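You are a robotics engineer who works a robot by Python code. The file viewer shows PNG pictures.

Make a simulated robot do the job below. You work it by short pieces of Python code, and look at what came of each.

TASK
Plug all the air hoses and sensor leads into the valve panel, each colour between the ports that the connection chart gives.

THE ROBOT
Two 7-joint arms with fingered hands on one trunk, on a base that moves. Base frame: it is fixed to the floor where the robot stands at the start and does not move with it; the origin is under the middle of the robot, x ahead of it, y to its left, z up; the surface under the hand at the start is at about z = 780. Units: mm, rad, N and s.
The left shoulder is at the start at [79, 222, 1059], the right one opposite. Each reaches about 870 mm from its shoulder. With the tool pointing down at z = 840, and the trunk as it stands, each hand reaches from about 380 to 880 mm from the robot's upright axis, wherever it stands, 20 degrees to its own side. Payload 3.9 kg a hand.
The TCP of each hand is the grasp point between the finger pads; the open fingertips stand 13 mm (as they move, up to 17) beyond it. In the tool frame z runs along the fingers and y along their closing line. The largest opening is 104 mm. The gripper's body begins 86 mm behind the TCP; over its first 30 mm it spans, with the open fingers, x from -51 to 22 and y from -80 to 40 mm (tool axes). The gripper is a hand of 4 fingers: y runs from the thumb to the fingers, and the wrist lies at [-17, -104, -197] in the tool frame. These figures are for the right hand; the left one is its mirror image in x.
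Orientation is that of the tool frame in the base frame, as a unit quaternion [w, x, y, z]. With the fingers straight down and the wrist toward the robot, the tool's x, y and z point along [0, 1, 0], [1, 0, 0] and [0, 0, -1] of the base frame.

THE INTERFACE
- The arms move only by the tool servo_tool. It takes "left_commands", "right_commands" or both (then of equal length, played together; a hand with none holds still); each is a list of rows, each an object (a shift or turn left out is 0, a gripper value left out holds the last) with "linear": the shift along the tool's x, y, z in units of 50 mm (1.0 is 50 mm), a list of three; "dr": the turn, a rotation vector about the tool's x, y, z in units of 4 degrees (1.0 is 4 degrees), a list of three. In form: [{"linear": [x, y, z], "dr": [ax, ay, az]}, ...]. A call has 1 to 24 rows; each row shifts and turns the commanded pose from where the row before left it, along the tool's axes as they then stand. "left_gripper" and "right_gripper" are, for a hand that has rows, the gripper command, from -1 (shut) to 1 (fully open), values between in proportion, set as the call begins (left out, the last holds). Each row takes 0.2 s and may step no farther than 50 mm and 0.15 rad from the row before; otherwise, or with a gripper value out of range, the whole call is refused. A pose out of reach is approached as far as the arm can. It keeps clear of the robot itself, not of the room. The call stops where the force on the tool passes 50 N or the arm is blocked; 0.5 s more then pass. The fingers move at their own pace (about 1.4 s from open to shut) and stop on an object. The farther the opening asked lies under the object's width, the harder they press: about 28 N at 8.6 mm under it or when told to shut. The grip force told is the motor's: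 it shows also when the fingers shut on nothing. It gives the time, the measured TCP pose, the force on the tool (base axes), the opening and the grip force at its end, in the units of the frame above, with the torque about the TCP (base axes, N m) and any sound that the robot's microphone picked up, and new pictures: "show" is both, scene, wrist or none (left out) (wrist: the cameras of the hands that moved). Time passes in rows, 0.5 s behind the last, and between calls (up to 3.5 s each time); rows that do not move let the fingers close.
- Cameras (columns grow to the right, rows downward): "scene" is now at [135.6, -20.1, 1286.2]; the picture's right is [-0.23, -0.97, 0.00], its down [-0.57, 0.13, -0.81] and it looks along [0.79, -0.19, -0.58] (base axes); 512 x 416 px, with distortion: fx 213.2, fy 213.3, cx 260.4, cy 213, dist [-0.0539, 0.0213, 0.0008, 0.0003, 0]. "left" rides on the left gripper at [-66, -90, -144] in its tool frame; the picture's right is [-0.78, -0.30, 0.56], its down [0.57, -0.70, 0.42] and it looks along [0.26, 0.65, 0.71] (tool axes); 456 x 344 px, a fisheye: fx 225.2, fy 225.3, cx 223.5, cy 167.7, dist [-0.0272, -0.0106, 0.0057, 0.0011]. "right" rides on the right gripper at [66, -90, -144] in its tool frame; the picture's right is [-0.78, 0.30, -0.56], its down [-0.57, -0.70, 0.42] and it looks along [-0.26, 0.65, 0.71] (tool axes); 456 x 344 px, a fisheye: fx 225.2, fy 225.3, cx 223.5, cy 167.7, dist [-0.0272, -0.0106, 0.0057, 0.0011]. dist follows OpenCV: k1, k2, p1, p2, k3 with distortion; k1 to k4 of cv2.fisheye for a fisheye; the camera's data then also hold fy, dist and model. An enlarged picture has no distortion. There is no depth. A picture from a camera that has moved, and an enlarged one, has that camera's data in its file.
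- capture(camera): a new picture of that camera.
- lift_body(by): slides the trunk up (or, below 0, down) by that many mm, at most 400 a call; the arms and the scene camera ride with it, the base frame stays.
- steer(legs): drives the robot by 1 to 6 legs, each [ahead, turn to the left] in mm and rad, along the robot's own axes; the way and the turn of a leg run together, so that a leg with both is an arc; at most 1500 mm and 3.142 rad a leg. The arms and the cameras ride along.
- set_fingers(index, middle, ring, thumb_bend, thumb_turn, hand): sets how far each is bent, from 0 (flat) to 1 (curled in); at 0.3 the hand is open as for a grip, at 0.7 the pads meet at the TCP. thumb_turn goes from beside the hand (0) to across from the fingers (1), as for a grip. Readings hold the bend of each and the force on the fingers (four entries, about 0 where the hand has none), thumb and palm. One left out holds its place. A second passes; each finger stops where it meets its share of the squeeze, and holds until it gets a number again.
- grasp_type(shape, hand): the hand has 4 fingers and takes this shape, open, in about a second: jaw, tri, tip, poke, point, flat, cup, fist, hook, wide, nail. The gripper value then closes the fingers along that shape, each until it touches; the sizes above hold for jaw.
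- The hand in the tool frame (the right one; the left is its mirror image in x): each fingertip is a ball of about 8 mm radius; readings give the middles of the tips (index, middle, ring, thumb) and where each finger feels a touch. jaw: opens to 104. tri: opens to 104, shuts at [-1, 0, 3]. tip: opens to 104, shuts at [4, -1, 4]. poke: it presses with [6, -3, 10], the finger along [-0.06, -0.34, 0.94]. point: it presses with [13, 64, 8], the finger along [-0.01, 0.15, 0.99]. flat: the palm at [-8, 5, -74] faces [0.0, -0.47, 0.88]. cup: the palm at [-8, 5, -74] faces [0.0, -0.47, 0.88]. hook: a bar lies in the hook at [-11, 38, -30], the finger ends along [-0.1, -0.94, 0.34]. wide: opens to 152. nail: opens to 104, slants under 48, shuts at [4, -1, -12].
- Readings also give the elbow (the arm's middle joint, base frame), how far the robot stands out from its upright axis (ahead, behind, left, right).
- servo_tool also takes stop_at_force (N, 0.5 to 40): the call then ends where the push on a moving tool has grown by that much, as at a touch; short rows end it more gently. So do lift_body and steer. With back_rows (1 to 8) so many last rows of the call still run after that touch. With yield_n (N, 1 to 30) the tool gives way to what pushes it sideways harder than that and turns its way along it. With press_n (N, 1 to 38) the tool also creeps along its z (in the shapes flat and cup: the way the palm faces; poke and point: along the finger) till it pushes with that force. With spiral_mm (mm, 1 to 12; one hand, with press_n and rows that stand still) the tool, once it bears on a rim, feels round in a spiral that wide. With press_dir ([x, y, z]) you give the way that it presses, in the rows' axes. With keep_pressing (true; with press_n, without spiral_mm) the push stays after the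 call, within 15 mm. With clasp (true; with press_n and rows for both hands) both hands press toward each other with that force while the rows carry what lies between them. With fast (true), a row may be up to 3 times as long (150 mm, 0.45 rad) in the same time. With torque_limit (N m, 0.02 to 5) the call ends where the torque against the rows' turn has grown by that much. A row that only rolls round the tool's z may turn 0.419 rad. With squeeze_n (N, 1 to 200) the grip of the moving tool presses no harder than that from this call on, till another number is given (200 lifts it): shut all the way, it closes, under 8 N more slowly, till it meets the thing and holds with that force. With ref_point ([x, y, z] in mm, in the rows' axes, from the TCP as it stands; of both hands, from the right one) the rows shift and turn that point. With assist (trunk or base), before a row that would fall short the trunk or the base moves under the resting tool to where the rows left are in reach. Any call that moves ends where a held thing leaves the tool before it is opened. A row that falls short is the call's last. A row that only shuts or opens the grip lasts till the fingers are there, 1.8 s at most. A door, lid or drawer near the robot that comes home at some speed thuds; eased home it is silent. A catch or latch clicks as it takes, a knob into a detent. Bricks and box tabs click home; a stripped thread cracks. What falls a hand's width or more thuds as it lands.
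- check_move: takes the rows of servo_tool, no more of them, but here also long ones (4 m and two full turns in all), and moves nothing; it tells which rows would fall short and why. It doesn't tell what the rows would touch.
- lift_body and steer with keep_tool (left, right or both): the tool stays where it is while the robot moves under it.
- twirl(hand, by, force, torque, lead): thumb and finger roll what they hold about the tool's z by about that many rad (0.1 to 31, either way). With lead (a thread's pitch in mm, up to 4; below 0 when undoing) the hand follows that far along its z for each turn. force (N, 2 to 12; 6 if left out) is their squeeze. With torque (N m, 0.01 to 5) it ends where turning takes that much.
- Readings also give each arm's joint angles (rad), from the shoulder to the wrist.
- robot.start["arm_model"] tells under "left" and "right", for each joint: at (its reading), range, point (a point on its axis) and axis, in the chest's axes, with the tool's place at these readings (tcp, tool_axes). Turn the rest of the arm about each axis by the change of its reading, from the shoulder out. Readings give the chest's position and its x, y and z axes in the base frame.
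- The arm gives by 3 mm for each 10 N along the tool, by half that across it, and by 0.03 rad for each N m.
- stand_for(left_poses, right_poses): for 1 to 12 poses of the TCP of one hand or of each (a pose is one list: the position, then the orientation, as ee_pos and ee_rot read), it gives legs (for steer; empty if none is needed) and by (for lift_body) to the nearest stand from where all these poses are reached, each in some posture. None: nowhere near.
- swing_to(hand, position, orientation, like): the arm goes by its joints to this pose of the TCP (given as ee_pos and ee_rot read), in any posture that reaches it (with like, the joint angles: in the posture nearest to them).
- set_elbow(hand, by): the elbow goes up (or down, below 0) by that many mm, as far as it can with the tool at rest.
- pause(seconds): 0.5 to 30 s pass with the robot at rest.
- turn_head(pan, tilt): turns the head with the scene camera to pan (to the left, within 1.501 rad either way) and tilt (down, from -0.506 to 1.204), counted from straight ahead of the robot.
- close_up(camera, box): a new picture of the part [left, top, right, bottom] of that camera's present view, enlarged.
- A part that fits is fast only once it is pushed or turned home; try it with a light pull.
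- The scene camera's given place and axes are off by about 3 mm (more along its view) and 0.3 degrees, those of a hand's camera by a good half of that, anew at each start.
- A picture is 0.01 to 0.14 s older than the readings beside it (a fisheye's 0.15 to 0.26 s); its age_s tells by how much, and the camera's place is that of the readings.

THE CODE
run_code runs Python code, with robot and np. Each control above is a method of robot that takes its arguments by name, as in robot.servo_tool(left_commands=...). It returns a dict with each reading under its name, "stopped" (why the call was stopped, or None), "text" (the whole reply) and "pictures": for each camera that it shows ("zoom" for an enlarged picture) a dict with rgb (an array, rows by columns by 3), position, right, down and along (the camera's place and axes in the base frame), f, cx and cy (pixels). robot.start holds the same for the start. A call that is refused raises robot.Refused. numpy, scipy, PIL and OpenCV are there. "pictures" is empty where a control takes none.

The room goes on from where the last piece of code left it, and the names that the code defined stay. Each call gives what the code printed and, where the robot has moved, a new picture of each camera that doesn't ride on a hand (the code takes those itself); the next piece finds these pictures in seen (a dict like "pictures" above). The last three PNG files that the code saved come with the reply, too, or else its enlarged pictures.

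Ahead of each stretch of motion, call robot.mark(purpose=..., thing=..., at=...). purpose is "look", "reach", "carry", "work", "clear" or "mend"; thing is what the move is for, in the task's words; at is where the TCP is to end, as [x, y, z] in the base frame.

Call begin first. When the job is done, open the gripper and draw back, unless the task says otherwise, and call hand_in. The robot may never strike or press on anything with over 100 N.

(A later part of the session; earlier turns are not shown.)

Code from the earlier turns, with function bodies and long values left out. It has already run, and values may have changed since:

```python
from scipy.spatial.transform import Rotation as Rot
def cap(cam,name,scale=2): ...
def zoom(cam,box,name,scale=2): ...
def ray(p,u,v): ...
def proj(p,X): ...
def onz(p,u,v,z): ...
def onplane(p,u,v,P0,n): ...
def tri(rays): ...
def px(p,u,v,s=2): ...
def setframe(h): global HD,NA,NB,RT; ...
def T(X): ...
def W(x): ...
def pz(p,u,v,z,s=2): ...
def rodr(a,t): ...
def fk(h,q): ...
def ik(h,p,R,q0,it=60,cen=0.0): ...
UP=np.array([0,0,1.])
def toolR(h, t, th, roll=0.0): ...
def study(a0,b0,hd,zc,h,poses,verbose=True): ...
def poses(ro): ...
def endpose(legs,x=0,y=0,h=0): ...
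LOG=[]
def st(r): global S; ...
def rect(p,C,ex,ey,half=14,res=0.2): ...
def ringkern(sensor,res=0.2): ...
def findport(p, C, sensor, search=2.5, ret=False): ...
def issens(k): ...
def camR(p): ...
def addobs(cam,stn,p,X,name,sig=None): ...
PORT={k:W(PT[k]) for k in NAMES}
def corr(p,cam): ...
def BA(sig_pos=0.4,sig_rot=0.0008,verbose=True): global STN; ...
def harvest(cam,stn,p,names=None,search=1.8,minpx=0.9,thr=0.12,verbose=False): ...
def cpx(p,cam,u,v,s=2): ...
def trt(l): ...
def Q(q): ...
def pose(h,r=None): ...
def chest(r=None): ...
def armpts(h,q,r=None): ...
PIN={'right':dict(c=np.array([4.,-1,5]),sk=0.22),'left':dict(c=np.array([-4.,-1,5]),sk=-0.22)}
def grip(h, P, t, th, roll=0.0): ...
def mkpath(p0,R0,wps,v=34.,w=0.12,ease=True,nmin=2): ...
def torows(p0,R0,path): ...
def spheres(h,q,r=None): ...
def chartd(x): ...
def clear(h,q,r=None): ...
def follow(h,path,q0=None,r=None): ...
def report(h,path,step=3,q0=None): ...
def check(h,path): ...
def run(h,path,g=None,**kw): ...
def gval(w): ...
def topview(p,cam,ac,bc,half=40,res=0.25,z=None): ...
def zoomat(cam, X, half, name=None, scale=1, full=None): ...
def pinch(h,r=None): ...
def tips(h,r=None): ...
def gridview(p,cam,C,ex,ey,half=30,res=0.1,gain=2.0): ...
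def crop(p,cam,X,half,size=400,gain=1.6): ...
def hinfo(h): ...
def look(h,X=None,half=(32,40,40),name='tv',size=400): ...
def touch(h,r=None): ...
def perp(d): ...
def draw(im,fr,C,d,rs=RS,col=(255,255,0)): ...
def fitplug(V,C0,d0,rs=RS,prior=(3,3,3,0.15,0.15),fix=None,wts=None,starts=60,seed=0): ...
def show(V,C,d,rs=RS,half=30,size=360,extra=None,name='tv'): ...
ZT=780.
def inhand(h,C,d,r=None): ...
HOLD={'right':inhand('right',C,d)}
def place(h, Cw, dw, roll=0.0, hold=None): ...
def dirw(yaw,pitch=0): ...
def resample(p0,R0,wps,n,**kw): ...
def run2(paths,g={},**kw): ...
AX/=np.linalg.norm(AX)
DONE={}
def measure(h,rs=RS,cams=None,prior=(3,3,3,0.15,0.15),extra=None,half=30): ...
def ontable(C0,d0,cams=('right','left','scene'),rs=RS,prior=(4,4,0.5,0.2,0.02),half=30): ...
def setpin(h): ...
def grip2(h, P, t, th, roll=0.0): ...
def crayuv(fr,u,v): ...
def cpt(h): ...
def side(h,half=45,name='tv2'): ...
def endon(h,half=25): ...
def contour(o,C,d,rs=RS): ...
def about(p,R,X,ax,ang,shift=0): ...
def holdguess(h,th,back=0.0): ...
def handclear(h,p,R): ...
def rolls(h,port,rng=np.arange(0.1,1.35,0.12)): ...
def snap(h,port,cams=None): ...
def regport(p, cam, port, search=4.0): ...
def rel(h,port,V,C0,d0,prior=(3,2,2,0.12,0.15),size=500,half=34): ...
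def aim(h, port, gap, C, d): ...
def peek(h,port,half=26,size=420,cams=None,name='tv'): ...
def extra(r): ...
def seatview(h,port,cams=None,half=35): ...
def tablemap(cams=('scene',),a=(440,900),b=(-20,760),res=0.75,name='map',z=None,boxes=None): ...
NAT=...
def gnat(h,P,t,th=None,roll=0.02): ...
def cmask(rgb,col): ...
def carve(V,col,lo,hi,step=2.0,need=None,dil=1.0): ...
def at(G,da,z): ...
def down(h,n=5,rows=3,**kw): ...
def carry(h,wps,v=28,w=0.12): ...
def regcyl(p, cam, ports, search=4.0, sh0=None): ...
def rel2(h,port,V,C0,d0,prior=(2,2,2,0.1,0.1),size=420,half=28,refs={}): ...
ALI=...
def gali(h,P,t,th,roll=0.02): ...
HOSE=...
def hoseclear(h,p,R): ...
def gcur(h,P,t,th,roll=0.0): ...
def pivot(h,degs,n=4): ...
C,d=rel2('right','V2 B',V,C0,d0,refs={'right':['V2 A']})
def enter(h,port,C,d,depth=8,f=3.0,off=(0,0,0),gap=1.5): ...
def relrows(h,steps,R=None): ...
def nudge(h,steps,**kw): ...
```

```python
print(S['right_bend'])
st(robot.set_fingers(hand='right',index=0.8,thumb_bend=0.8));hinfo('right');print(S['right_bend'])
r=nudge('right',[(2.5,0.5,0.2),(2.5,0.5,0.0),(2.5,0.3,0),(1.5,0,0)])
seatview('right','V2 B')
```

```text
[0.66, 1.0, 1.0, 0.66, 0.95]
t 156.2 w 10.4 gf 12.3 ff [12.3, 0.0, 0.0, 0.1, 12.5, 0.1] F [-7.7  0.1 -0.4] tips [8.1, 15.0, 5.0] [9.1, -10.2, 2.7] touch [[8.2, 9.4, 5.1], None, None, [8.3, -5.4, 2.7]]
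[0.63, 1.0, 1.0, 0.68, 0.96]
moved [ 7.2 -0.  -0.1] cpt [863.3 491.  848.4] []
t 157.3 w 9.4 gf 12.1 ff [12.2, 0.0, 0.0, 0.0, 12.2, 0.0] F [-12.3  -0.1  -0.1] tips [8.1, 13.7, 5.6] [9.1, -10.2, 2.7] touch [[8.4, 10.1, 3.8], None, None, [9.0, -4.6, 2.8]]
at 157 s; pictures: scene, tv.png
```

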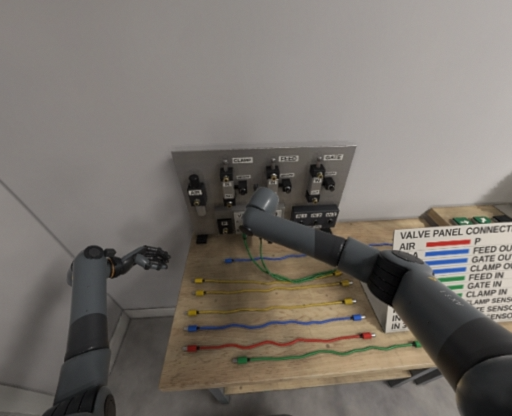

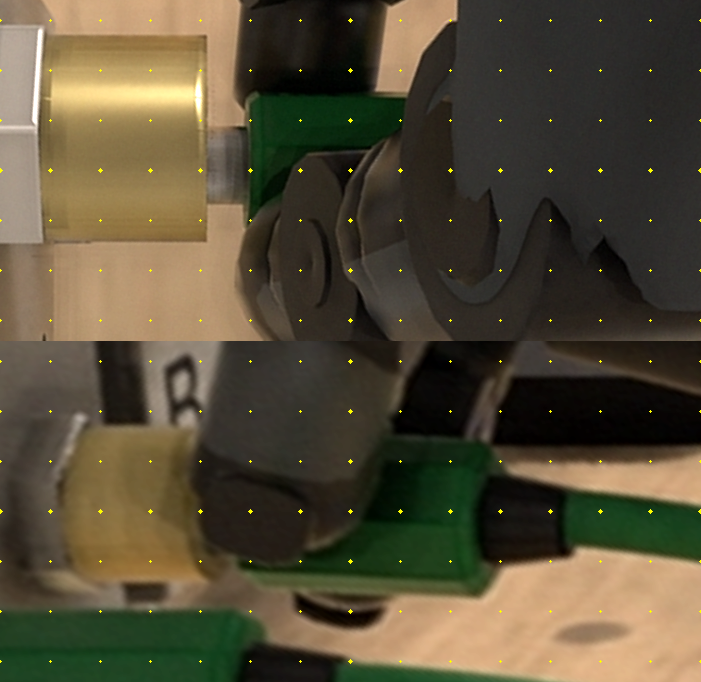

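```python
for L in LOG:
    if 'right_finger forces' in L and (max(L['right_finger forces'])>3 or np.linalg.norm(L['right_force'])>6):
        ft=L['right_fingertips'];print(L['time'],L['right_shape'],T(L['right_ee_pos']),'F',T(L['right_force']),'w',L['right_grip_width'],'gf',L['right_grip_force'],L['right_finger forces'],ft[0],ft[3],L.get('heard',''))
```

```text
7.3, -11.6, 1.3] 
23.2 tip [783.2 322.8 793.1] F [0.4 0.  8.5] w 8.0 gf 13.5 [18.7, 0.1, 0.0, 0.1, 16.3, 0.0] [6.6, 7.8, 3.0] [-3.0, -11.9, 2.2] 
24.2 fingers [783.9 322.5 792.8] F [ 0.7 -1.   6.6] w 8.4 gf 11.2 [11.3, 0.0, 0.0, 0.0, 10.4, 0.0] [8.0, 9.0, 4.6] [2.5, -12.6, 1.7] 
30.1 fingers [782.7 320.4 792.5] F [-0.7 -1.7  8.7] w 20.8 gf 0.1 [0.0, 0.0, 0.0, 0.1, 0.0, 0.1] [8.2, 16.4, 4.1] [10.0, -19.1, 3.4] 
31.4 fingers [785.  323.5 793. ] F [-4. -0. 14.] w 22.4 gf 7.2 [0.0, 0.1, 0.0, 0.0, 13.5, 0.0] [8.2, 16.4, 4.1] [7.2, -19.9, 2.7] 
32.9 fingers [787.5 321.3 789.1] F [1.6 0.5 2.8] w 18.4 gf 1.8 [3.3, 0.1, 0.0, 0.1, 0.1, 0.1] [8.1, 16.5, 3.7] [8.9, -17.2, 0.4] 
34.2 fingers [786.3 322.2 790.8] F [-0.3  0.1  2.4] w 11.7 gf 8.1 [9.8, 0.0, 0.0, 0.0, 6.5, 0.1] [8.0, 15.7, 3.3] [8.1, -11.1, 1.7] 
35.4 fingers [787.  334.1 819.3] F [-0.7  0.3  0. ] w 11.8 gf 5.7 [6.1, 0.0, 0.0, 0.0, 5.8, 0.0] [8.0, 15.8, 4.1] [8.1, -11.1, 1.7] 
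36.8 fingers [786.9 334.  818.9] F [-0.1  0.  -0.1] w 12.1 gf 5.4 [5.2, 0.0, 0.1, 0.0, 5.1, 0.1] [8.4, 16.8, 3.9] [8.0, -10.6, 2.3] 
40.1 fingers [785.2 602.2 881.5] F [ 0.4  0.3 -0.2] w 12.1 gf 5.3 [5.2, 0.0, 0.1, 0.0, 4.8, 0.1] [8.4, 16.8, 3.9] [8.0, -10.6, 2.3] 
47.9 nail [771.8 630.5 784.3] F [-0.5 -0.7  2.3] w 25.3 gf 0.0 [3.1, 0.1, 0.0, 0.0, 0.0, 0.1] [8.6, 20.3, -10.8] [0.7, -21.7, -13.6] 
49.0 nail [785.7 632.  783.9] F [-0.8 -0.9  3. ] w 26.4 gf 0.1 [3.8, 0.0, 0.0, 0.1, 0.1, 0.0] [9.0, 19.8, -12.7] [0.7, -21.7, -13.6] 
56.5 tip [772.3 630.4 792.6] F [ 1.3 -0.1  7.9] w 20.2 gf 0.1 [6.4, 0.1, 0.1, 0.0, 0.5, 0.1] [7.5, 17.5, 3.2] [0.1, -19.2, 2.8] 
57.6 tip [772.2 630.8 792.7] F [1.1 0.  2.8] w 9.3 gf 7.0 [10.1, 0.1, 0.0, 0.1, 7.0, 0.0] [8.8, 12.1, 3.5] [-0.7, -12.8, 2.6] 
58.6 tip [771.5 630.9 804.2] F [-0.2 -0.2  0.4] w 9.4 gf 3.8 [4.0, 0.0, 0.0, 0.0, 4.1, 0.0] [8.1, 12.7, 4.4] [-0.7, -12.8, 2.6] 
60.7 tip [771.3 631.  804.1] F [ 0.9 -0.8  0.2] w 9.4 gf 2.9 [3.9, 0.0, 0.0, 0.0, 4.1, 0.0] [8.1, 12.7, 4.4] [0.8, -13.7, 3.8] 
62.7 tip [771.4 631.1 804.1] F [-0.7 -0.9  0. ] w 8.2 gf 3.5 [4.2, 0.1, 0.1, 0.0, 4.1, 0.1] [8.1, 12.7, 4.4] [-0.1, -12.7, 2.6] 
63.4 tip [771.4 631.1 804.1] F [0.3 1.  1.2] w 8.1 gf 5.8 [6.4, 0.0, 0.0, 0.0, 6.4, 0.1] [8.3, 12.5, 3.9] [-1.0, -12.9, 3.0] 
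65.0 tip [771.4 631.1 804.1] F [-0.4  0.  -1.2] w 9.0 gf 5.4 [6.7, 0.0, 0.1, 0.1, 6.7, 0.0] [9.1, 12.0, 4.9] [-0.3, -13.3, 3.1] 
66.5 tip [773.4 629.4 793.6] F [ 0.4 -0.6 -0.1] w 9.6 gf 6.2 [6.9, 0.0, 0.1, 0.1, 6.9, 0.1] [9.1, 12.0, 4.9] [-0.3, -13.3, 3.1] 
67.9 tip [772.1 628.1 808.7] F [ 0.7  0.1 -0.5] w 8.9 gf 8.0 [8.1, 0.0, 0.0, 0.0, 8.2, 0.1] [8.2, 11.9, 4.9] [-0.3, -13.3, 3.1] 
68.8 fingers [772.2 628.4 808.8] F [-0.1  0.4  0.7] w 8.4 gf 5.0 [5.7, 0.0, 0.0, 0.0, 5.7, 0.0] [8.0, 11.3, 3.8] [11.5, -12.3, 2.9] 
74.3 fingers [831.3 549.9 848.1] F [-0.1 -0.1 -1.3] w 8.0 gf 6.3 [6.6, 0.1, 0.1, 0.0, 6.4, 0.1] [8.0, 11.3, 3.8] [11.5, -12.3, 2.9] 
75.6 fingers [847.7 548.2 845.8] F [ 0.2 -0.5  0.6] w 8.0 gf 6.6 [6.6, 0.0, 0.0, 0.1, 6.5, 0.1] [8.0, 11.3, 3.8] [11.5, -12.3, 2.9] 
77.4 fingers [859.7 548.6 846.1] F [ 1.2  0.4 -0.7] w 8.1 gf 6.3 [6.2, 0.0, 0.0, 0.1, 6.3, 0.1] [8.3, 9.8, 3.8] [11.1, -12.3, 2.6] 
78.1 fingers [860.4 548.5 846.1] F [2.  0.3 0.5] w 7.9 gf 7.8 [7.6, 0.0, 0.0, 0.2, 7.6, 0.1] [7.9, 10.0, 4.4] [9.3, -12.5, 3.0] 
79.0 fingers [858.8 549.3 846.3] F [2.1 2.5 2.1] w 7.1 gf 14.0 [12.7, 0.1, 0.0, 0.0, 15.4, 0.0] [8.6, 11.4, 4.9] [8.5, -10.7, 3.2] 
80.2 fingers [863.3 548.7 845.7] F [-10.5   1.9   0.2] w 7.4 gf 14.8 [13.2, 0.1, 0.0, 0.0, 16.3, 0.0] [8.6, 11.4, 4.9] [6.2, -10.2, 3.3] 
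81.9 fingers [870.1 549.9 848.6] F [-7.9  2.5  3. ] w 6.9 gf 13.2 [11.2, 0.1, 0.0, 0.0, 15.0, 0.0] [7.9, 11.1, 3.7] [4.0, -9.6, 2.7] 
82.5 fingers [869.5 549.8 848.5] F [-3.8  3.7  4.3] w 6.9 gf 13.3 [11.7, 0.0, 0.1, 0.0, 15.2, 0.1] [7.9, 11.1, 3.7] [4.0, -9.6, 2.7] 
86.1 fingers [849.4 553.  844.6] F [-0.7  3.9  2.4] w 10.2 gf 17.0 [14.9, 0.0, 0.0, 0.0, 18.9, 0.0] [8.5, 14.7, 2.6] [8.0, -10.1, 3.8] 
88.4 fingers [854.3 553.2 846.3] F [-14.6   1.2   2. ] w 10.6 gf 18.1 [16.4, 0.0, 0.0, 0.0, 20.5, 0.0] [8.5, 14.7, 2.6] [3.2, -9.7, 2.2] 
89.5 fingers [853.  552.  845.6] F [-1.   1.7  1.9] w 10.5 gf 16.0 [15.2, 0.1, 0.0, 0.0, 17.6, 0.1] [7.4, 16.2, 2.9] [5.1, -9.0, 1.9] 
90.4 fingers [851.6 551.9 845.3] F [5.3 2.6 1. ] w 10.6 gf 16.7 [14.9, 0.0, 0.0, 0.0, 17.1, 0.0] [7.4, 16.2, 2.9] [5.1, -9.0, 1.9] 
91.1 fingers [852.3 551.9 845. ] F [0.6 2.4 2.6] w 10.6 gf 16.3 [14.8, 0.1, 0.0, 0.0, 17.9, 0.0] [7.4, 16.2, 2.9] [5.1, -9.0, 1.9] 
94.5 fingers [832.7 549.9 843.7] F [-1.8  1.7  1.3] w 3.5 gf 2.7 [2.1, 0.1, 0.0, 0.0, 3.6, 0.0] [7.8, 12.7, 2.6] [11.1, -5.1, 0.9] 
95.2 fingers [831.8 551.3 845. ] F [-3.1  0.  -0.5] w 3.5 gf 3.2 [3.3, 0.0, 0.1, 0.0, 3.3, 0.1] [8.1, 13.8, 2.4] [10.9, -2.7, 0.6] 
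97.6 fingers [838.8 553.3 845.2] F [-17.7   0.7   0.3] w 3.8 gf 4.7 [4.1, 0.0, 0.0, 0.1, 4.7, 0.0] [7.5, 12.5, 1.5] [9.0, -5.9, 0.9] 
99.1 fingers [841.  553.4 846.7] F [-26.2  -0.6   0.4] w 3.2 gf 7.3 [8.3, 0.0, 0.1, 0.1, 6.8, 0.0] [7.5, 12.5, 1.5] [8.0, -5.2, 1.0] 
100.8 fingers [846.5 554.  848.2] F [-17.1  -1.8   0.2] w 2.4 gf 17.8 [24.1, 0.0, 0.1, 0.1, 12.7, 0.0] [7.9, 12.1, 1.8] [9.5, -4.6, 1.0] snap
111.1 tip [757.9 467.5 792.3] F [-0.4  1.2  6.9] w 4.3 gf 8.3 [11.1, 0.0, 0.1, 0.1, 12.9, 0.1] [8.0, 10.7, 5.4] [-1.3, -13.1, 2.8] 
112.6 tip [780.1 457.9 822. ] F [ 0.2 -0.7  0.1] w 4.5 gf 8.0 [9.2, 0.1, 0.0, 0.1, 9.0, 0.0] [8.0, 10.7, 5.4] [-3.5, -13.8, 3.7] 
113.5 fingers [780.  458.3 821.5] F [-0.2  0.1 -0.1] w 11.2 gf 8.9 [9.3, 0.0, 0.0, 0.1, 8.8, 0.0] [8.0, 10.7, 5.4] [9.5, -14.6, 4.1] 
121.5 fingers [827.8 489.6 848.5] F [ 0.2 -0.6  0.2] w 11.0 gf 8.9 [9.2, 0.0, 0.0, 0.0, 9.6, 0.0] [8.0, 10.7, 5.4] [11.2, -15.1, 3.8] 
123.2 fingers [842.4 487.1 847. ] F [-0.5  0.2  1. ] w 11.0 gf 9.4 [9.3, 0.0, 0.0, 0.1, 9.4, 0.0] [8.0, 10.7, 5.4] [11.2, -15.1, 3.8] 
125.2 fingers [849.2 489.2 847.3] F [-1.9  0.2 -0.2] w 10.6 gf 9.1 [8.8, 0.0, 0.1, 0.0, 9.0, 0.0] [8.0, 10.7, 5.4] [7.3, -15.0, 4.7] 
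125.9 fingers [845.9 486.5 848.4] F [ 0.8  0.3 -0.1] w 10.6 gf 8.7 [8.6, 0.0, 0.0, 0.0, 8.9, 0.0] [8.0, 10.7, 5.4] [7.7, -15.1, 4.0] 
135.3 fingers [842.5 596.3 792.5] F [-2.4 -0.2  6. ] w 27.4 gf 2.6 [0.0, 0.2, 0.0, 0.0, 5.1, 0.0] [6.8, 14.6, 3.5] [9.4, -27.0, 3.0] 
136.6 fingers [844.7 595.6 793.9] F [-0.3 -0.8  9.8] w 10.1 gf 8.2 [4.5, 0.0, 0.0, 0.0, 12.7, 0.0] [7.0, -0.2, -2.4] [4.4, -23.4, 5.1] 
139.8 tip [842.9 606.7 792. ] F [-0.9 -1.6  7. ] w 23.8 gf 0.1 [4.0, 0.0, 0.1, 0.0, 1.9, 0.0] [7.9, 18.0, 3.5] [0.5, -21.9, 3.5] 
140.9 tip [842.7 606.6 793.6] F [ 0.4 -0.   4.6] w 8.8 gf 9.9 [7.7, 0.0, 0.0, 0.0, 6.8, 0.1] [8.1, 10.8, 3.6] [-1.7, -14.2, 3.4] 
143.4 tip [764.  627.7 792.1] F [-0.6 -0.2  2.2] w 9.3 gf 8.9 [9.4, 0.1, 0.0, 0.1, 7.1, 0.0] [8.1, 10.8, 3.6] [-1.7, -14.2, 3.4] 
145.1 tip [763.7 627.6 791.5] F [-0.8 -0.6  3. ] w 7.1 gf 14.2 [15.9, 0.0, 0.0, 0.0, 13.4, 0.0] [7.7, 9.6, 5.4] [-2.1, -12.2, 1.6] 
146.0 fingers [762.7 627.1 792.7] F [-2.4 -0.4  3.5] w 10.6 gf 14.7 [16.8, 0.0, 0.1, 0.0, 13.5, 0.0] [7.3, 10.7, 5.1] [6.2, -14.4, 3.1] 
150.3 fingers [833.8 492.8 842.5] F [ 0.  -0.5 -0.3] w 10.5 gf 12.3 [12.1, 0.1, 0.0, 0.0, 12.2, 0.1] [8.3, 11.7, 4.9] [8.7, -12.7, 2.1] 
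151.6 fingers [844.7 491.1 846.5] F [-0.1 -0.1 -0.4] w 10.5 gf 11.8 [12.1, 0.0, 0.0, 0.0, 12.2, 0.1] [8.3, 11.7, 4.9] [8.7, -12.7, 2.1] 
153.3 fingers [850.4 491.2 848.2] F [-0.8  0.1  1.1] w 10.5 gf 12.0 [12.0, 0.0, 0.1, 0.0, 12.4, 0.0] [8.3, 11.7, 4.9] [8.7, -12.7, 2.1] 
154.3 fingers [855.5 490.4 847.1] F [-3.8  0.2 -0.4] w 10.5 gf 12.5 [12.8, 0.0, 0.0, 0.0, 12.6, 0.0] [8.3, 11.7, 4.9] [7.3, -14.2, 2.1] 
155.0 fingers [855.  492.8 848.1] F [-8.7 -0.2 -0.4] w 10.5 gf 12.5 [12.9, 0.0, 0.0, 0.1, 11.5, 0.1] [8.3, 11.7, 4.9] [10.1, -13.6, 2.5] 
156.2 fingers [856.1 493.4 848.1] F [-7.7  0.1 -0.4] w 10.4 gf 12.3 [12.3, 0.0, 0.0, 0.1, 12.5, 0.1] [8.1, 15.0, 5.0] [9.1, -10.2, 2.7] 
157.3 fingers [863.3 493.4 848. ] F [-12.3  -0.1  -0.1] w 9.4 gf 12.1 [12.2, 0.0, 0.0, 0.0, 12.2, 0.0] [8.1, 13.7, 5.6] [9.1, -10.2, 2.7]
at 157 s; pictures: none, as the robot has not moved
```

```python
h='right';print('pinch',T(pinch(h)),'port',T(PORT['V2 B']),tips(h)[[0,3]])
robot.mark(purpose='work',thing='push the green plug home in V2 B',at=(pose(h)[0]-AX*12).tolist())
nudge(h,[(-3.5,0,0)])
b=S[h+'_bend'];st(robot.set_fingers(hand=h,index=b[0]-0.035,thumb_bend=b[3]-0.03));hinfo(h)
dx=T(PORT['V2 B'])[0]-38.5-T(pinch(h))[0];print(dx,T(pinch(h)))
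nudge(h,[(dx*0.3,0,0),(dx*0.45,0,0),(dx*0.25,0,0)])
st(robot.set_fingers(hand=h,index=0.8,thumb_bend=0.8));hinfo(h);print(T(pinch(h)))
seatview(h,'V2 B')
```

```text
pinch [872.8 493.5 845.9] port [881.8 493.7 844.9] [[873.7 483.8 838.8]
 [871.8 503.3 852.9]]
moved [-0.3  0.2 -0.2] cpt [863.6 489.7 848.4] []
t 157.8 w 9.5 gf 11.7 ff [11.8, 0.1, 0.0, 0.0, 11.5, 0.1] F [-5.1 -0.7  1. ] tips [8.1, 13.7, 5.6] [9.4, -10.0, 3.1] touch [[8.0, 10.0, 3.9], None, None, [9.4, -5.5, 3.6]]
t 158.7 w 23.4 gf 0.1 ff [0.0, 0.0, 0.0, 0.1, 0.1, 0.1] F [-0.5  0.2 -0.7] tips [9.4, 20.8, 4.2] [8.2, -17.6, 3.7] touch None
-31.23604134251184 [874.5 495.5 846.7]
moved [-30.   -1.4  -1.1] cpt [842.  485.9 839.3] []
t 159.8 w 22.9 gf 0.1 ff [0.1, 0.0, 0.0, 0.0, 0.0, 0.1] F [-0.3 -0.7  0.4] tips [9.4, 20.8, 4.2] [8.2, -17.6, 3.7] touch None
t 160.6 w 3.9 gf 0.2 ff [0.0, 0.0, 0.0, 0.1, 0.1, 0.0] F [ 0.6 -0.   0.5] tips [7.6, 13.5, 2.9] [9.0, -4.7, 0.7] touch None
[843.7 490.9 846.2]
at 161 s; pictures: scene, tv.png
```

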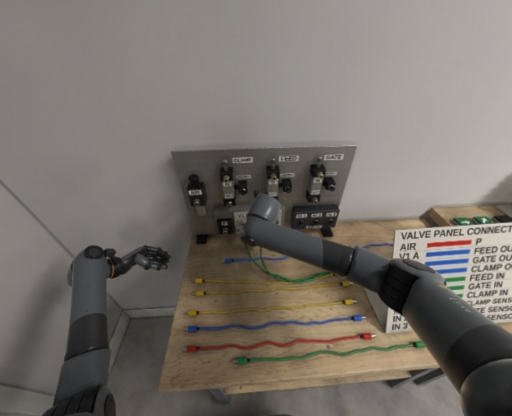

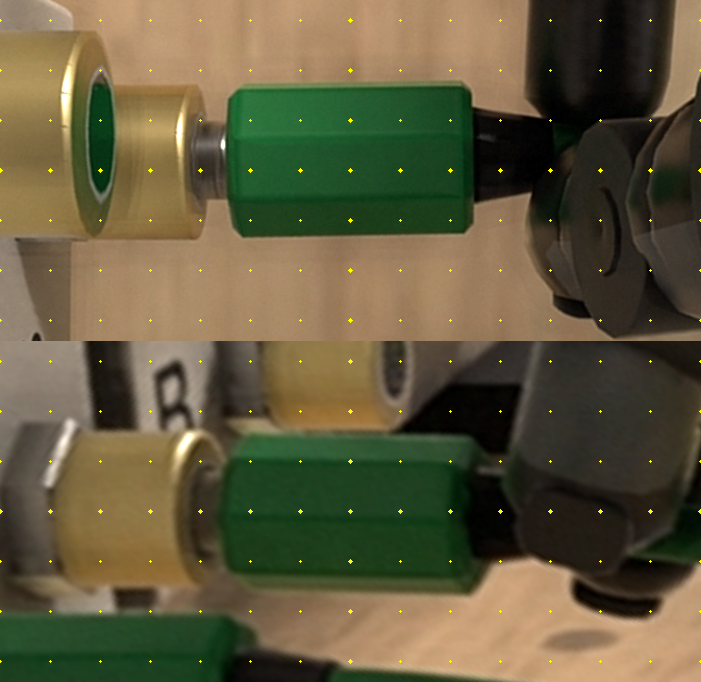

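```python
r=nudge(h,[(4,1.4,0.4),(4,0.8,0.2),(4,0,0),(3,0,0),(3,0,0)],stop_at_force=26)
print(T(pinch(h)));seatview(h,'V2 B')
```

```text
moved [5.2 2.6 2.9] cpt [839.9 492.8 847.7] ['heard: snap']
t 162.1 w 3.6 gf 3.8 ff [3.1, 0.0, 0.0, 0.0, 3.4, 0.0] F [-25.3   0.3   0.6] tips [8.2, 15.7, 2.6] [9.2, -3.5, 0.9] touch [[9.2, 9.5, 5.0], None, None, [8.5, 3.4, 3.4]]
[849.4 491.9 848.3]
at 162 s; pictures: scene, tv.png
```

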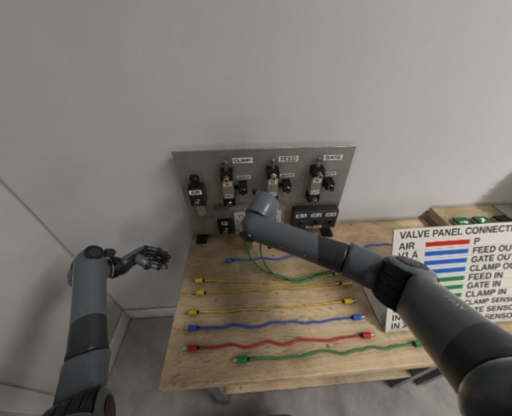

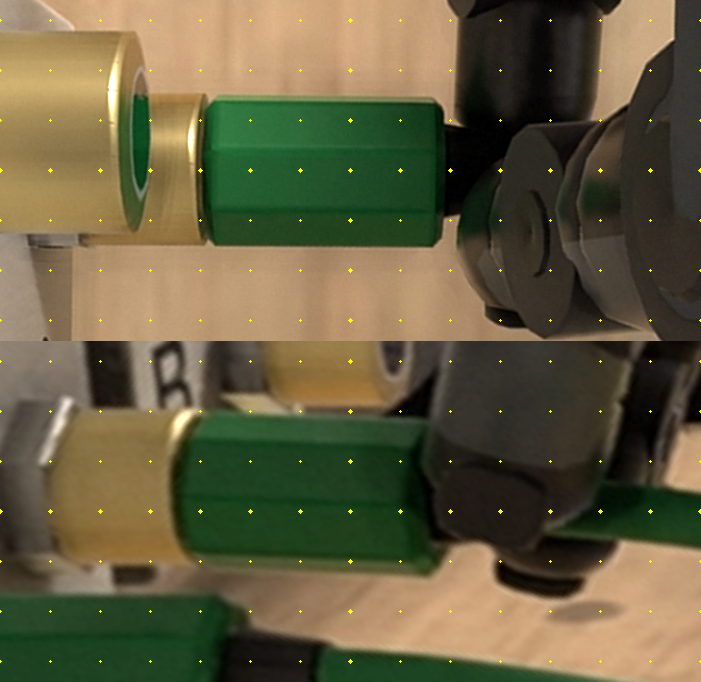

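```python
DONE['V2 B']='g2'
print(NAT,ALI,PIN,HOSE)
tablemap(['scene'],(440,900),(60,780),0.7)
```

```text
{'right': {'c': array([ 4.1, -0.8,  2.8]), 'v': array([0.3, 1. , 0. ])}, 'left': {'c': array([-4.1, -0.8,  2.8]), 'v': array([-0.3,  1. ,  0. ])}} {'right': {'c': array([ 8.7, -1.5,  3.4]), 'v': array([-0.,  1.,  0.])}, 'left': {'c': array([-8.7, -1.5,  3.4]), 'v': array([0., 1., 0.])}} {'right': {'c': array([ 3.2, -1.7,  3.5]), 'sk': np.float64(0.04379667684386314), 'v': array([0.4, 0.9, 0. ])}, 'left': {'c': array([-3.8, -1.3,  3.8]), 'sk': -0.24}} [array([[845., 553., 845.],
       [826., 550., 840.],
       [801., 540., 831.],
       [784., 530., 823.],
       [770., 520., 818.],
       [756., 500., 808.],
       [745., 470., 798.]])]
at 162 s; pictures: map.png
```

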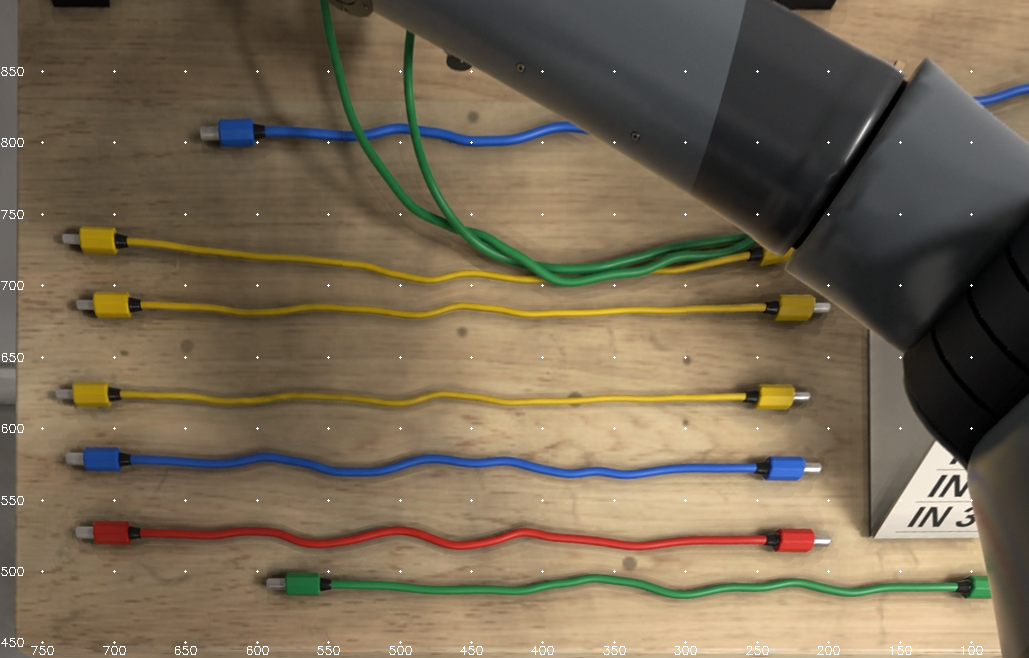

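```python
Cb,db=ontable(W([807,615,ZT+7.5]),dirw(np.pi/2) if abs(T(dirw(np.pi/2))[1]-1)<0.01 else dirw(90),cams=('scene','left'))
print(S['right_joint angles'],T(S['right_elbow']))
```

```text
plug [806.  614.1 788.1] yaw 92.1 pitch 1.1 [0.5 0.7] ['scene', 'left']
[0.951, 0.443, -1.056, 1.421, 0.754, -1.55, 2.653] [ 521.5  247.6 1061. ]
at 162 s; pictures: tv.png
```

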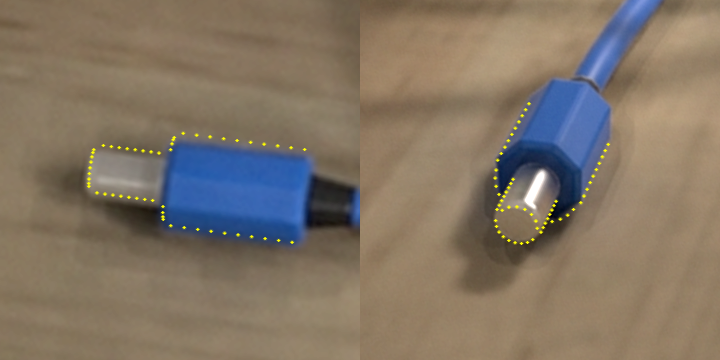

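```python
def flat(d): d=np.array(d,float);d[2]=0;return d/np.linalg.norm(d)
def pclear(h,path): 
    c=[handclear(h,*x) for x in path];return min(c),int(np.argmin([x[0] for x in c]))
def leave(h,up=45,back=14):
    p,R=pose(h);u=-R[:,2];u=u-AX*(u@AX);u/=np.linalg.norm(u)
    return [(p-AX*back*0.5+u*up*0.25,R),(p-AX*back*1.5+u*up,R)]
def prepick(h,C,d,th=15,hgt=20,back=0.0):
    d=flat(d);P=np.array(C,float)-d*back;P[2]=ZT+7.5+hgt
    return gnat(h,P,d,np.radians(th))
h='right'
pg,Rg=prepick(h,Cb,db)
def slerp(R0,R1,f): return R0@Rot.from_rotvec(f*Rot.from_matrix(R0.T@R1).as_rotvec()).as_matrix()
p0,R0=pose(h);lv=leave(h)
wps=lv+[(W([812,575,885]),slerp(R0,Rg,0.65)),(pg+UP*30,Rg),(pg,Rg)]
pa=mkpath(p0,R0,wps);print(len(pa),pclear(h,pa));f=report(h,pa,3);print(check(h,pa))
```

```text
16 ((11.8, 'V1 B/2'), 14)
0 [831. 489. 863.] [ 0.94  0.49 -1.03  1.51  0.76 -1.6   2.67] e0.0 {'chart': (94, 'fore'), 'table': 72, 'panel': 11, 'elb': array([ 515.,  234., 1063.])}
3 [816. 486. 889.] [ 0.93  0.55 -1.02  1.64  0.77 -1.65  2.62] e0.0 {'chart': (93, 'fore'), 'table': 99, 'panel': 31, 'elb': array([ 513.,  217., 1069.])}
6 [814. 533. 888.] [ 1.01  0.51 -1.15  1.63  0.69 -1.55  2.39] e0.0 {'chart': (94, 'fore'), 'table': 101, 'panel': 34, 'elb': array([ 525.,  234., 1081.])}
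9 [812. 576. 885.] [ 1.08  0.47 -1.27  1.6   0.63 -1.41  2.14] e0.0 {'chart': (99, 'fore'), 'table': 103, 'panel': 28, 'elb': array([ 536.,  251., 1093.])}
12 [807. 605. 858.] [ 1.12  0.45 -1.4   1.55  0.55 -1.22  1.89] e0.0 {'chart': (102, 'fore'), 'table': 81, 'panel': 30, 'elb': array([ 539.,  260., 1096.])}
15 [806. 609. 809.] [ 1.07  0.4  -1.47  1.44  0.48 -1.11  1.88] e0.0 {'chart': (106, 'fore'), 'table': 33, 'panel': 31, 'elb': array([ 533.,  271., 1078.])}
min chart (93, 'fore') table 33 panel 11 maxerr 0.0
every row is in reach
at 162 s; pictures: scene
```

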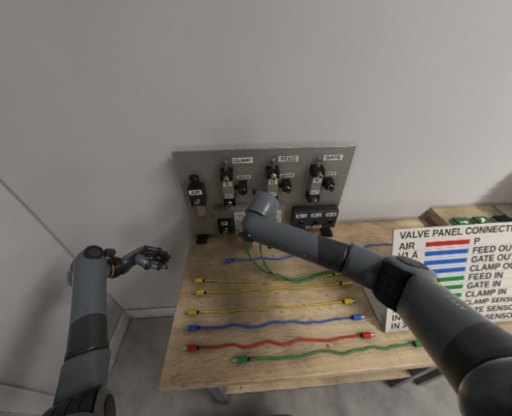

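```python
robot.mark(purpose='clear',thing='green hose at V2 B',at=lv[-1][0].tolist())
nudge(h,[(-11,0,0)])
robot.mark(purpose='reach',thing='blue hose, left plug',at=pg.tolist())
p0,R0=pose(h);lv=leave(h);wps=lv+wps[2:]
pa=[(p0,R0)]+mkpath(p0,R0,wps)
run(h,pa,g=gval(23),squeeze_n=10);hinfo(h)
Cb,db=ontable(Cb,db,cams=('right','left'))
```

```text
moved [-1.3  0.7  0.1] cpt [838.9 498.7 849.8] []
t 162.6 w 3.6 gf 0.8 ff [0.8, 0.1, 0.0, 0.0, 0.7, 0.0] F [-7.9  1.1  0.1] tips [8.2, 15.7, 2.6] [9.2, -3.5, 0.9] touch [[10.8, 10.8, 4.1], None, None, [12.1, 3.6, 3.9]]
t 166.8 right at [808.5 607.7 807.2] err [ 2.7 -1.6 -2. ] rot 0.007 F [0.1 0.1 0.2] w 23.2 gf 0.0
t 166.8 w 23.2 gf 0.0 ff [0.0, 0.0, 0.1, 0.1, 0.1, 0.0] F [0.1 0.1 0.2] tips [8.2, 17.3, 4.2] [0.4, -19.6, 2.8] touch None
plug [806.6 615.  787.6] yaw 92.4 pitch 0.6 [0.7 0.5] ['right', 'left']
at 167 s; pictures: scene, tv.png
```

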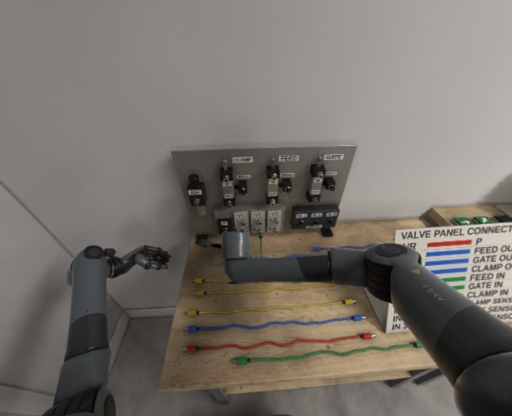

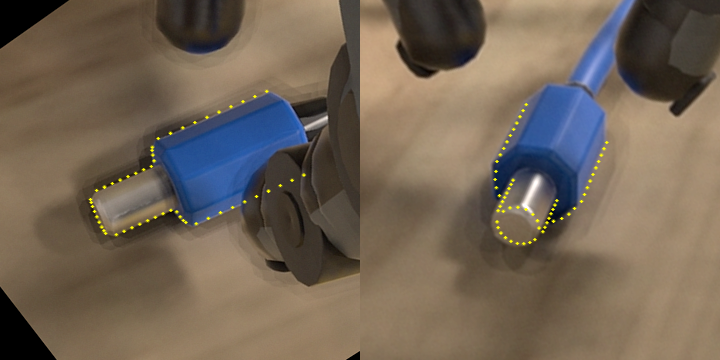

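```python
def grab(h,C,d,th=15,back=0.5,sq=10):
    p1,R1=prepick(h,C,d,th,hgt=7.0,back=back);p0,R0=pose(h)
    run(h,mkpath(p0,R0,[(p1,R1)],v=10,w=0.06))
    down(h,n=6)
    down(h,n=5,**{h+'_gripper':-1},squeeze_n=sq)
grab(h,Cb,db)
side(h,30)
```

```text
t 167.9 right at [805.8 611.  796.7] err [-0.6  1.3  0.5] rot 0.008 F [-0.2 -0.1  0.4] w 23.2 gf 0.1
t 169.0 w 23.5 gf 0.1 ff [4.4, 0.0, 0.0, 0.1, 1.4, 0.1] F [-0.5 -0.   6. ] tips [8.2, 17.3, 4.2] [0.4, -19.6, 2.8] touch [[3.7, 19.7, 12.4], None, None, [-6.1, -22.1, 12.2]]
 [826.  614.3 789.8] [788.3 615.  790.8] [array([827.4, 611.5, 780.6]), None, None, array([784.5, 611.7, 780.3])] [815.3 607.8 793.3]
t 170.1 w 5.2 gf 10.3 ff [11.2, 0.0, 0.1, 0.0, 8.7, 0.0] F [0.3 0.3 5.6] tips [8.1, 11.9, 5.0] [-1.5, -13.3, 3.5] touch [[5.8, 9.7, 8.5], None, None, [-0.8, -8.9, 5.6]]
 [821.1 615.9 789. ] [794.3 612.3 789.2] [array([818.5, 615.1, 785.1]), None, None, array([798.8, 612.4, 787.2])] [817.2 604.3 792.1]
at 170 s; pictures: scene, tv2.png
```

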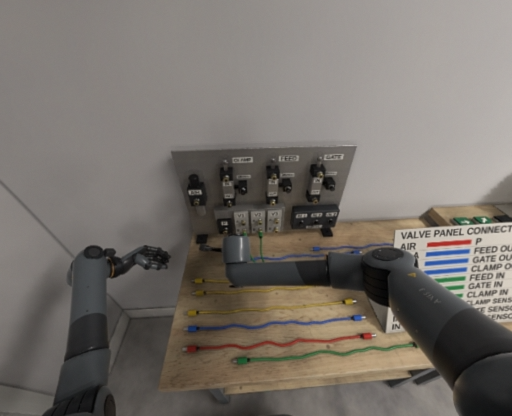

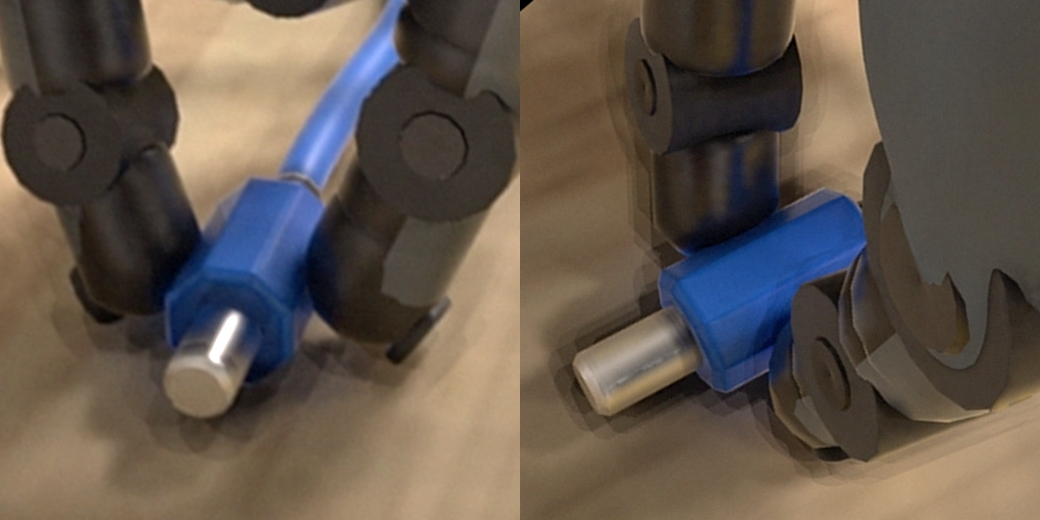

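```python
HOLD0=(np.array([7.9,-1.3,5.8]),np.array([0.93,0.09,0.35])/np.linalg.norm([0.93,0.09,0.35]))
HOLD[h]=HOLD0;PIN[h]['sk']=0.0
rolls(h,'V1 A',np.arange(0.0,1.2,0.1))
HOLD[h]=(HOLD0[0],np.array([0.964,0.097,0.247]));rolls(h,'V1 A',np.arange(0.0,1.2,0.1))
```

```text
0.0 [ 863.  647. 1058.] (19.9, 'box525/0')
0.1 [ 863.  630. 1066.] (15.5, 'CLAMP IN/11')
0.2 [ 863.  612. 1073.] (3.4, 'CLAMP IN/11')
0.3 [ 863.  594. 1078.] (2.1, 'CLAMP IN/11')
0.4 [ 863.  575. 1081.] (5.5, 'CLAMP IN/11')
0.5 [ 863.  556. 1082.] (7.8, 'V2 A/0')
0.6 [ 863.  537. 1081.] (7.1, 'V2 A/0')
0.7 [ 863.  518. 1079.] (7.0, 'V2 A/0')
0.8 [ 863.  499. 1074.] (7.6, 'V2 A/0')
0.9 [ 863.  481. 1068.] (8.9, 'V2 A/0')
1.0 [ 863.  464. 1060.] (5.4, 'FEED IN/11')
1.1 [ 863.  447. 1050.] (8.9, 'FEED IN/11')
0.0 [ 881.  649. 1057.] (12.5, 'box700/11')
0.1 [ 881.  632. 1065.] (6.1, 'box595/11')
0.2 [ 881.  614. 1072.] (-7.5, 'CLAMP IN/11')
0.3 [ 881.  596. 1077.] (-15.4, 'CLAMP IN/11')
0.4 [ 880.  577. 1080.] (-7.0, 'CLAMP IN/11')
0.5 [ 880.  558. 1082.] (5.2, 'V2 A/0')
0.6 [ 880.  539. 1081.] (4.1, 'V2 A/0')
0.7 [ 880.  520. 1079.] (4.0, 'V2 A/0')
0.8 [ 880.  501. 1074.] (4.5, 'V2 A/0')
0.9 [ 880.  483. 1068.] (3.7, 'box450/11')
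1.0 [ 880.  466. 1060.] (-4.6, 'FEED IN/11')
1.1 [ 880.  449. 1051.] (-1.0, 'box450/11')
at 170 s; pictures: none, as the robot has not moved
```

```python
def tilt(h): return np.degrees(np.arccos(-pose(h)[1][2,2]))
def seat(h,to=35):
    a=to-tilt(h);pivot(h,list(np.linspace(0,a,5)))
    st(robot.set_fingers(hand=h,thumb_turn=0.935));hinfo(h)
    HOLD[h]=holdguess(h,np.radians(24),0.5)
robot.mark(purpose='carry',thing='blue hose plug to V1 A',at=(PORT['V1 A']-AX*42).tolist())
seat(h)
p,R=pose(h);Cn=T(p+R@HOLD[h][0]);dn=T(R@HOLD[h][1]);yaw0=np.degrees(np.arctan2(dn[1],dn[0]));print(Cn,dn,yaw0)
X=T(PORT['V1 A'])
pa=carry(h,[((Cn[0]-3,Cn[1]+2,815),yaw0-5,0.05),((808,600,868),35,0.3),((822,565,889),8,0.52),((X[0]-39,X[1],X[2]),0,0.58)])
print(len(pa),pclear(h,pa))
run(h,pa)
V,C0,d0=snap(h,'V1 A');hinfo(h)
C,d=rel2(h,'V1 A',V,C0,d0,prior=(3,3,3,0.15,0.15),half=34)
```

```text
t 171.5 right at [806.1 609.5 793.6] err [-1.6  0.6  2.9] rot 0.002 F [-1.2  1.7  5.1] w 5.9 gf 10.2
t 171.5 w 5.9 gf 10.2 ff [11.3, 0.1, 0.0, 0.1, 11.2, 0.0] F [-1.2  1.7  5.1] tips [8.1, 11.4, 5.3] [-2.3, -12.3, 3.4] touch [[5.9, 7.5, 5.1], None, None, [0.2, -6.7, 3.1]]
[819.  616.8 791.8] [793.5 612.  791.6] [array([814.7, 615.7, 791.4]), None, None, array([799.5, 612.7, 792.3])] [829.2 551.6 818.6] tilt 34.75236929912047
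t 172.4 w 10.9 gf 10.3 ff [9.6, 0.0, 0.0, 0.0, 9.7, 0.0] F [-1.1  2.1  4. ] tips [8.1, 11.4, 5.3] [2.8, -14.2, 3.9] touch [[7.5, 6.3, 5.3], None, None, [4.2, -7.5, 4.3]]
[804.9 617.9 792.5] [0.  1.  0.2] 89.14000364073556
17 ((11.5, 'V1 B/1'), 0)
t 176.4 right at [837.4 551.3 891.1] err [ 1.9 -0.7 -1.8] rot 0.008 F [-0.4 -0.3 -0.2] w 10.8 gf 9.3
t 176.4 w 10.8 gf 9.3 ff [10.0, 0.0, 0.0, 0.0, 9.4, 0.0] F [-0.4 -0.3 -0.2] tips [8.1, 11.4, 5.3] [3.7, -15.3, 4.5] touch [[6.6, 6.5, 4.8], None, None, [4.8, -8.8, 4.5]]
right cyl [ 2.2 -1.1  0.1] 0.76 ring [ 1.9 -4.7 -0.6] 0.58 False
left cyl [1.8 0.7 0.6] 0.82 ring [0.9 0.3 0.4] 0.83 True
axis [ 0.988 -0.126  0.091] hold [ 3.6 -0.5  6.8] [ 0.953 -0.166  0.254] [0.7 0.5] tip-port [-13.9  -3.1  -1.6]
at 177 s; pictures: scene, tv.png
```

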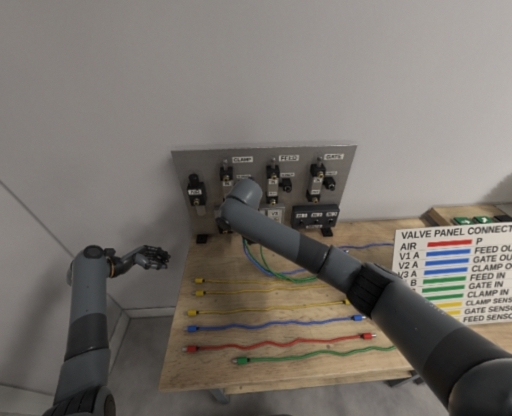

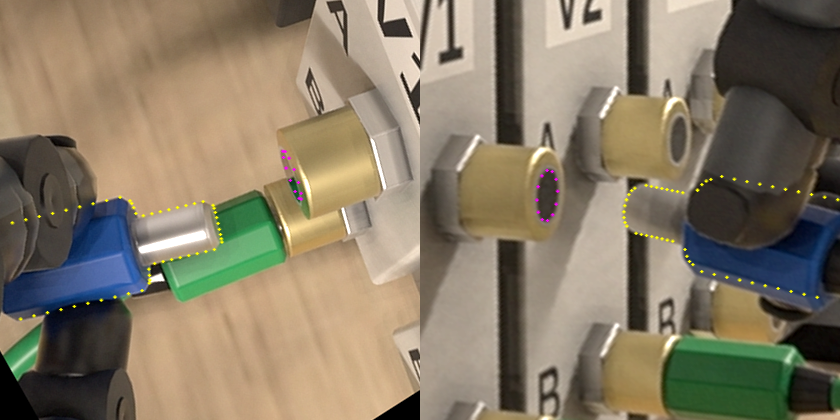

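```python
def bestroll(h,port,C,d,rng=0.2,depth=10,verbose=False):
    p2,R2=aim(h,port,-depth,C,d);best=None
    for dr in np.arange(-rng,rng+.01,0.025):
        c=handclear(h,*about(p2,R2,PORT[port],AX,dr));s=min(c[0],9)-abs(dr)*12
        if verbose: print(round(dr,2),c)
        if best is None or s>best[0]: best=(s,dr,c)
    return best[1],best[2]
def square(h,port,C,d,gap=3.0,refs={},cams=None,dr=None):
    global V,C0,d0
    HOLD[h]=inhand(h,C,d);p,R=aim(h,port,gap,C,d)
    if dr is None: dr,c=bestroll(h,port,C,d);print('roll',dr,c)
    p,R=about(p,R,PORT[port],AX,dr)
    run(h,mkpath(*pose(h),[(p,R)],v=8,w=0.08),stop_at_force=4)
    V,C0,d0=snap(h,port,cams);hinfo(h)
    return rel2(h,port,V,C0,d0,refs=refs)
print(bestroll(h,'V1 A',C,d,verbose=True))
```

```text
-0.2 (-3.6, 'box595/11')
-0.18 (1.2, 'box595/11')
-0.15 (5.9, 'box595/11')
-0.13 (10.7, 'box595/11')
-0.1 (12.6, 'V2 A/0')
-0.08 (12.3, 'V2 A/0')
-0.05 (12.1, 'V2 A/0')
-0.03 (11.9, 'V2 A/0')
-0.0 (11.8, 'V2 A/0')
0.02 (11.7, 'V2 A/0')
0.05 (11.6, 'V2 A/0')
0.07 (11.6, 'V2 A/0')
0.1 (11.6, 'V2 A/0')
0.12 (11.6, 'V2 A/0')
0.15 (10.7, 'box450/11')
0.17 (6.1, 'box450/11')
0.2 (1.7, 'box450/11')
(np.float64(-5.551115123125783e-17), (11.8, 'V2 A/0'))
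at 177 s; pictures: none, as the robot has not moved
```

```python
C,d=square(h,'V1 A',C,d)
```

```text
roll -5.551115123125783e-17 (11.8, 'V2 A/0')
t 181.5 right at [848.2 548.4 892.8] err [-0.6 -2.3 -2.7] rot 0.004 F [-0.8  0.3  0. ] w 10.9 gf 9.9
t 181.5 w 10.9 gf 9.9 ff [9.6, 0.0, 0.0, 0.0, 9.6, 0.0] F [-0.8  0.3  0. ] tips [8.1, 11.4, 5.3] [3.9, -15.0, 3.8] touch [[7.1, 6.4, 4.6], None, None, [4.9, -8.7, 4.4]]
right cyl [ 2.3 -0.9 -0.2] 0.72 ring [-0.3 -4.  -0.6] 0.49 False
left cyl [1.6 0.6 0.7] 0.85 ring [1.  0.3 0.6] 0.78 True
axis [ 0.988 -0.039  0.147] hold [ 3.7 -2.5  7.3] [ 0.968 -0.222  0.118] [0.7 0.6] tip-port [-3.3 -1.3  1.8]
at 182 s; pictures: scene, tv.png
```

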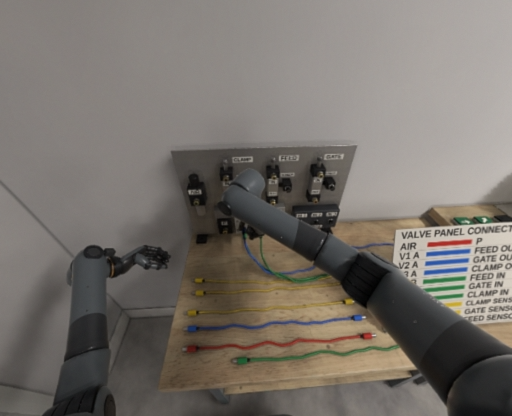

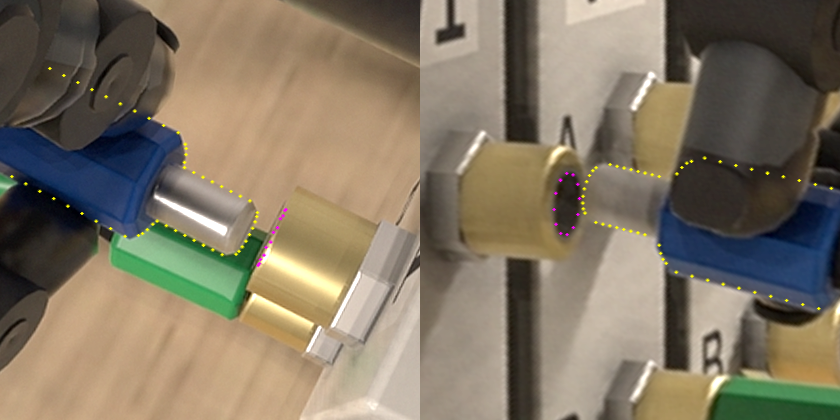

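```python
print(bestroll(h,'V1 A',C,d,verbose=True));p,R=aim(h,'V1 A',-10,C,d);print(T(p+R@[68,-95,-150]))
```

```text
-0.2 (-10.3, 'plate/11')
-0.18 (-10.3, 'plate/11')
-0.15 (-10.3, 'plate/11')
-0.13 (-10.2, 'plate/11')
-0.1 (-10.2, 'plate/11')
-0.08 (-10.2, 'plate/11')
-0.05 (-10.2, 'plate/11')
-0.03 (-10.2, 'plate/11')
-0.0 (-10.2, 'plate/11')
0.02 (-10.1, 'plate/11')
0.05 (-10.1, 'plate/11')
0.07 (-10.1, 'plate/11')
0.1 (-10.1, 'plate/11')
0.12 (-10.1, 'plate/11')
0.15 (-10.1, 'plate/11')
0.17 (-10.0, 'plate/11')
0.2 (-10.0, 'plate/11')
(np.float64(-5.551115123125783e-17), (-10.2, 'plate/11'))
[ 931.2  525.1 1071. ]
at 182 s; pictures: none, as the robot has not moved
```

```python
def hinge_in(h,port,C,d,creep=0.6,f=3.0,dep=2.6):
    # the hand keeps its orientation: tip into the bore, then the pinch goes onto the axis
    R=pose(h)[1];e=T(C+25*d-PORT[port]);dt=T(d);zt=T(R[:,2]);zt[0]=0;zt/=np.linalg.norm(zt)
    lat=np.array([0,-e[1],-e[2]])+zt*creep;sl=dt/dt[0]
    g=-e[0];s1=lat+np.array([max(0,g-1.8),0,0])-np.array([0,sl[1],sl[2]])*1.8;rem=min(g,1.8)+dep
    p0=pose(h)[0]
    r=nudge(h,[s1,sl*rem/2,sl*rem/2],stop_at_force=f);went=T(pose(h)[0]-p0)[0]-g;print('depth',went)
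    return r,np.array([0,dt[1],dt[2]])*24-zt*creep
robot.mark(purpose='work',thing='plug the blue hose into V1 A',at=(pose(h)[0]+AX*12).tolist())
r,up=hinge_in(h,'V1 A',C,d);print(up)
if not r['stopped']:
    r=nudge(h,[up*0.5+[0.7,0,0],up*0.5+[1.3,0,0]],stop_at_force=6)
peek(h,'V1 A')
```

```text
moved [ 5.2  1.5 -1.4] cpt [853.3 555.1 891.4] []
t 182.9 w 10.9 gf 9.8 ff [9.8, 0.1, 0.0, 0.0, 9.3, 0.0] F [-1.8 -0.  -0.4] tips [8.1, 11.4, 5.3] [2.9, -15.2, 4.4] touch [[7.0, 6.2, 4.6], None, None, [5.2, -8.6, 4.6]]
depth 1.9189634229973596
[ 0.  -1.3  4. ]
moved [1.4 0.1 3.3] cpt [863.3 551.7 884.5] []
t 183.8 w 10.9 gf 9.4 ff [10.3, 0.1, 0.0, 0.0, 8.6, 0.1] F [-3.2 -0.9 -2.8] tips [7.3, 12.1, 5.0] [4.0, -14.0, 3.9] touch [[6.5, 6.6, 4.4], None, None, [5.2, -8.8, 4.1]]
at 184 s; pictures: scene, tv.png
```

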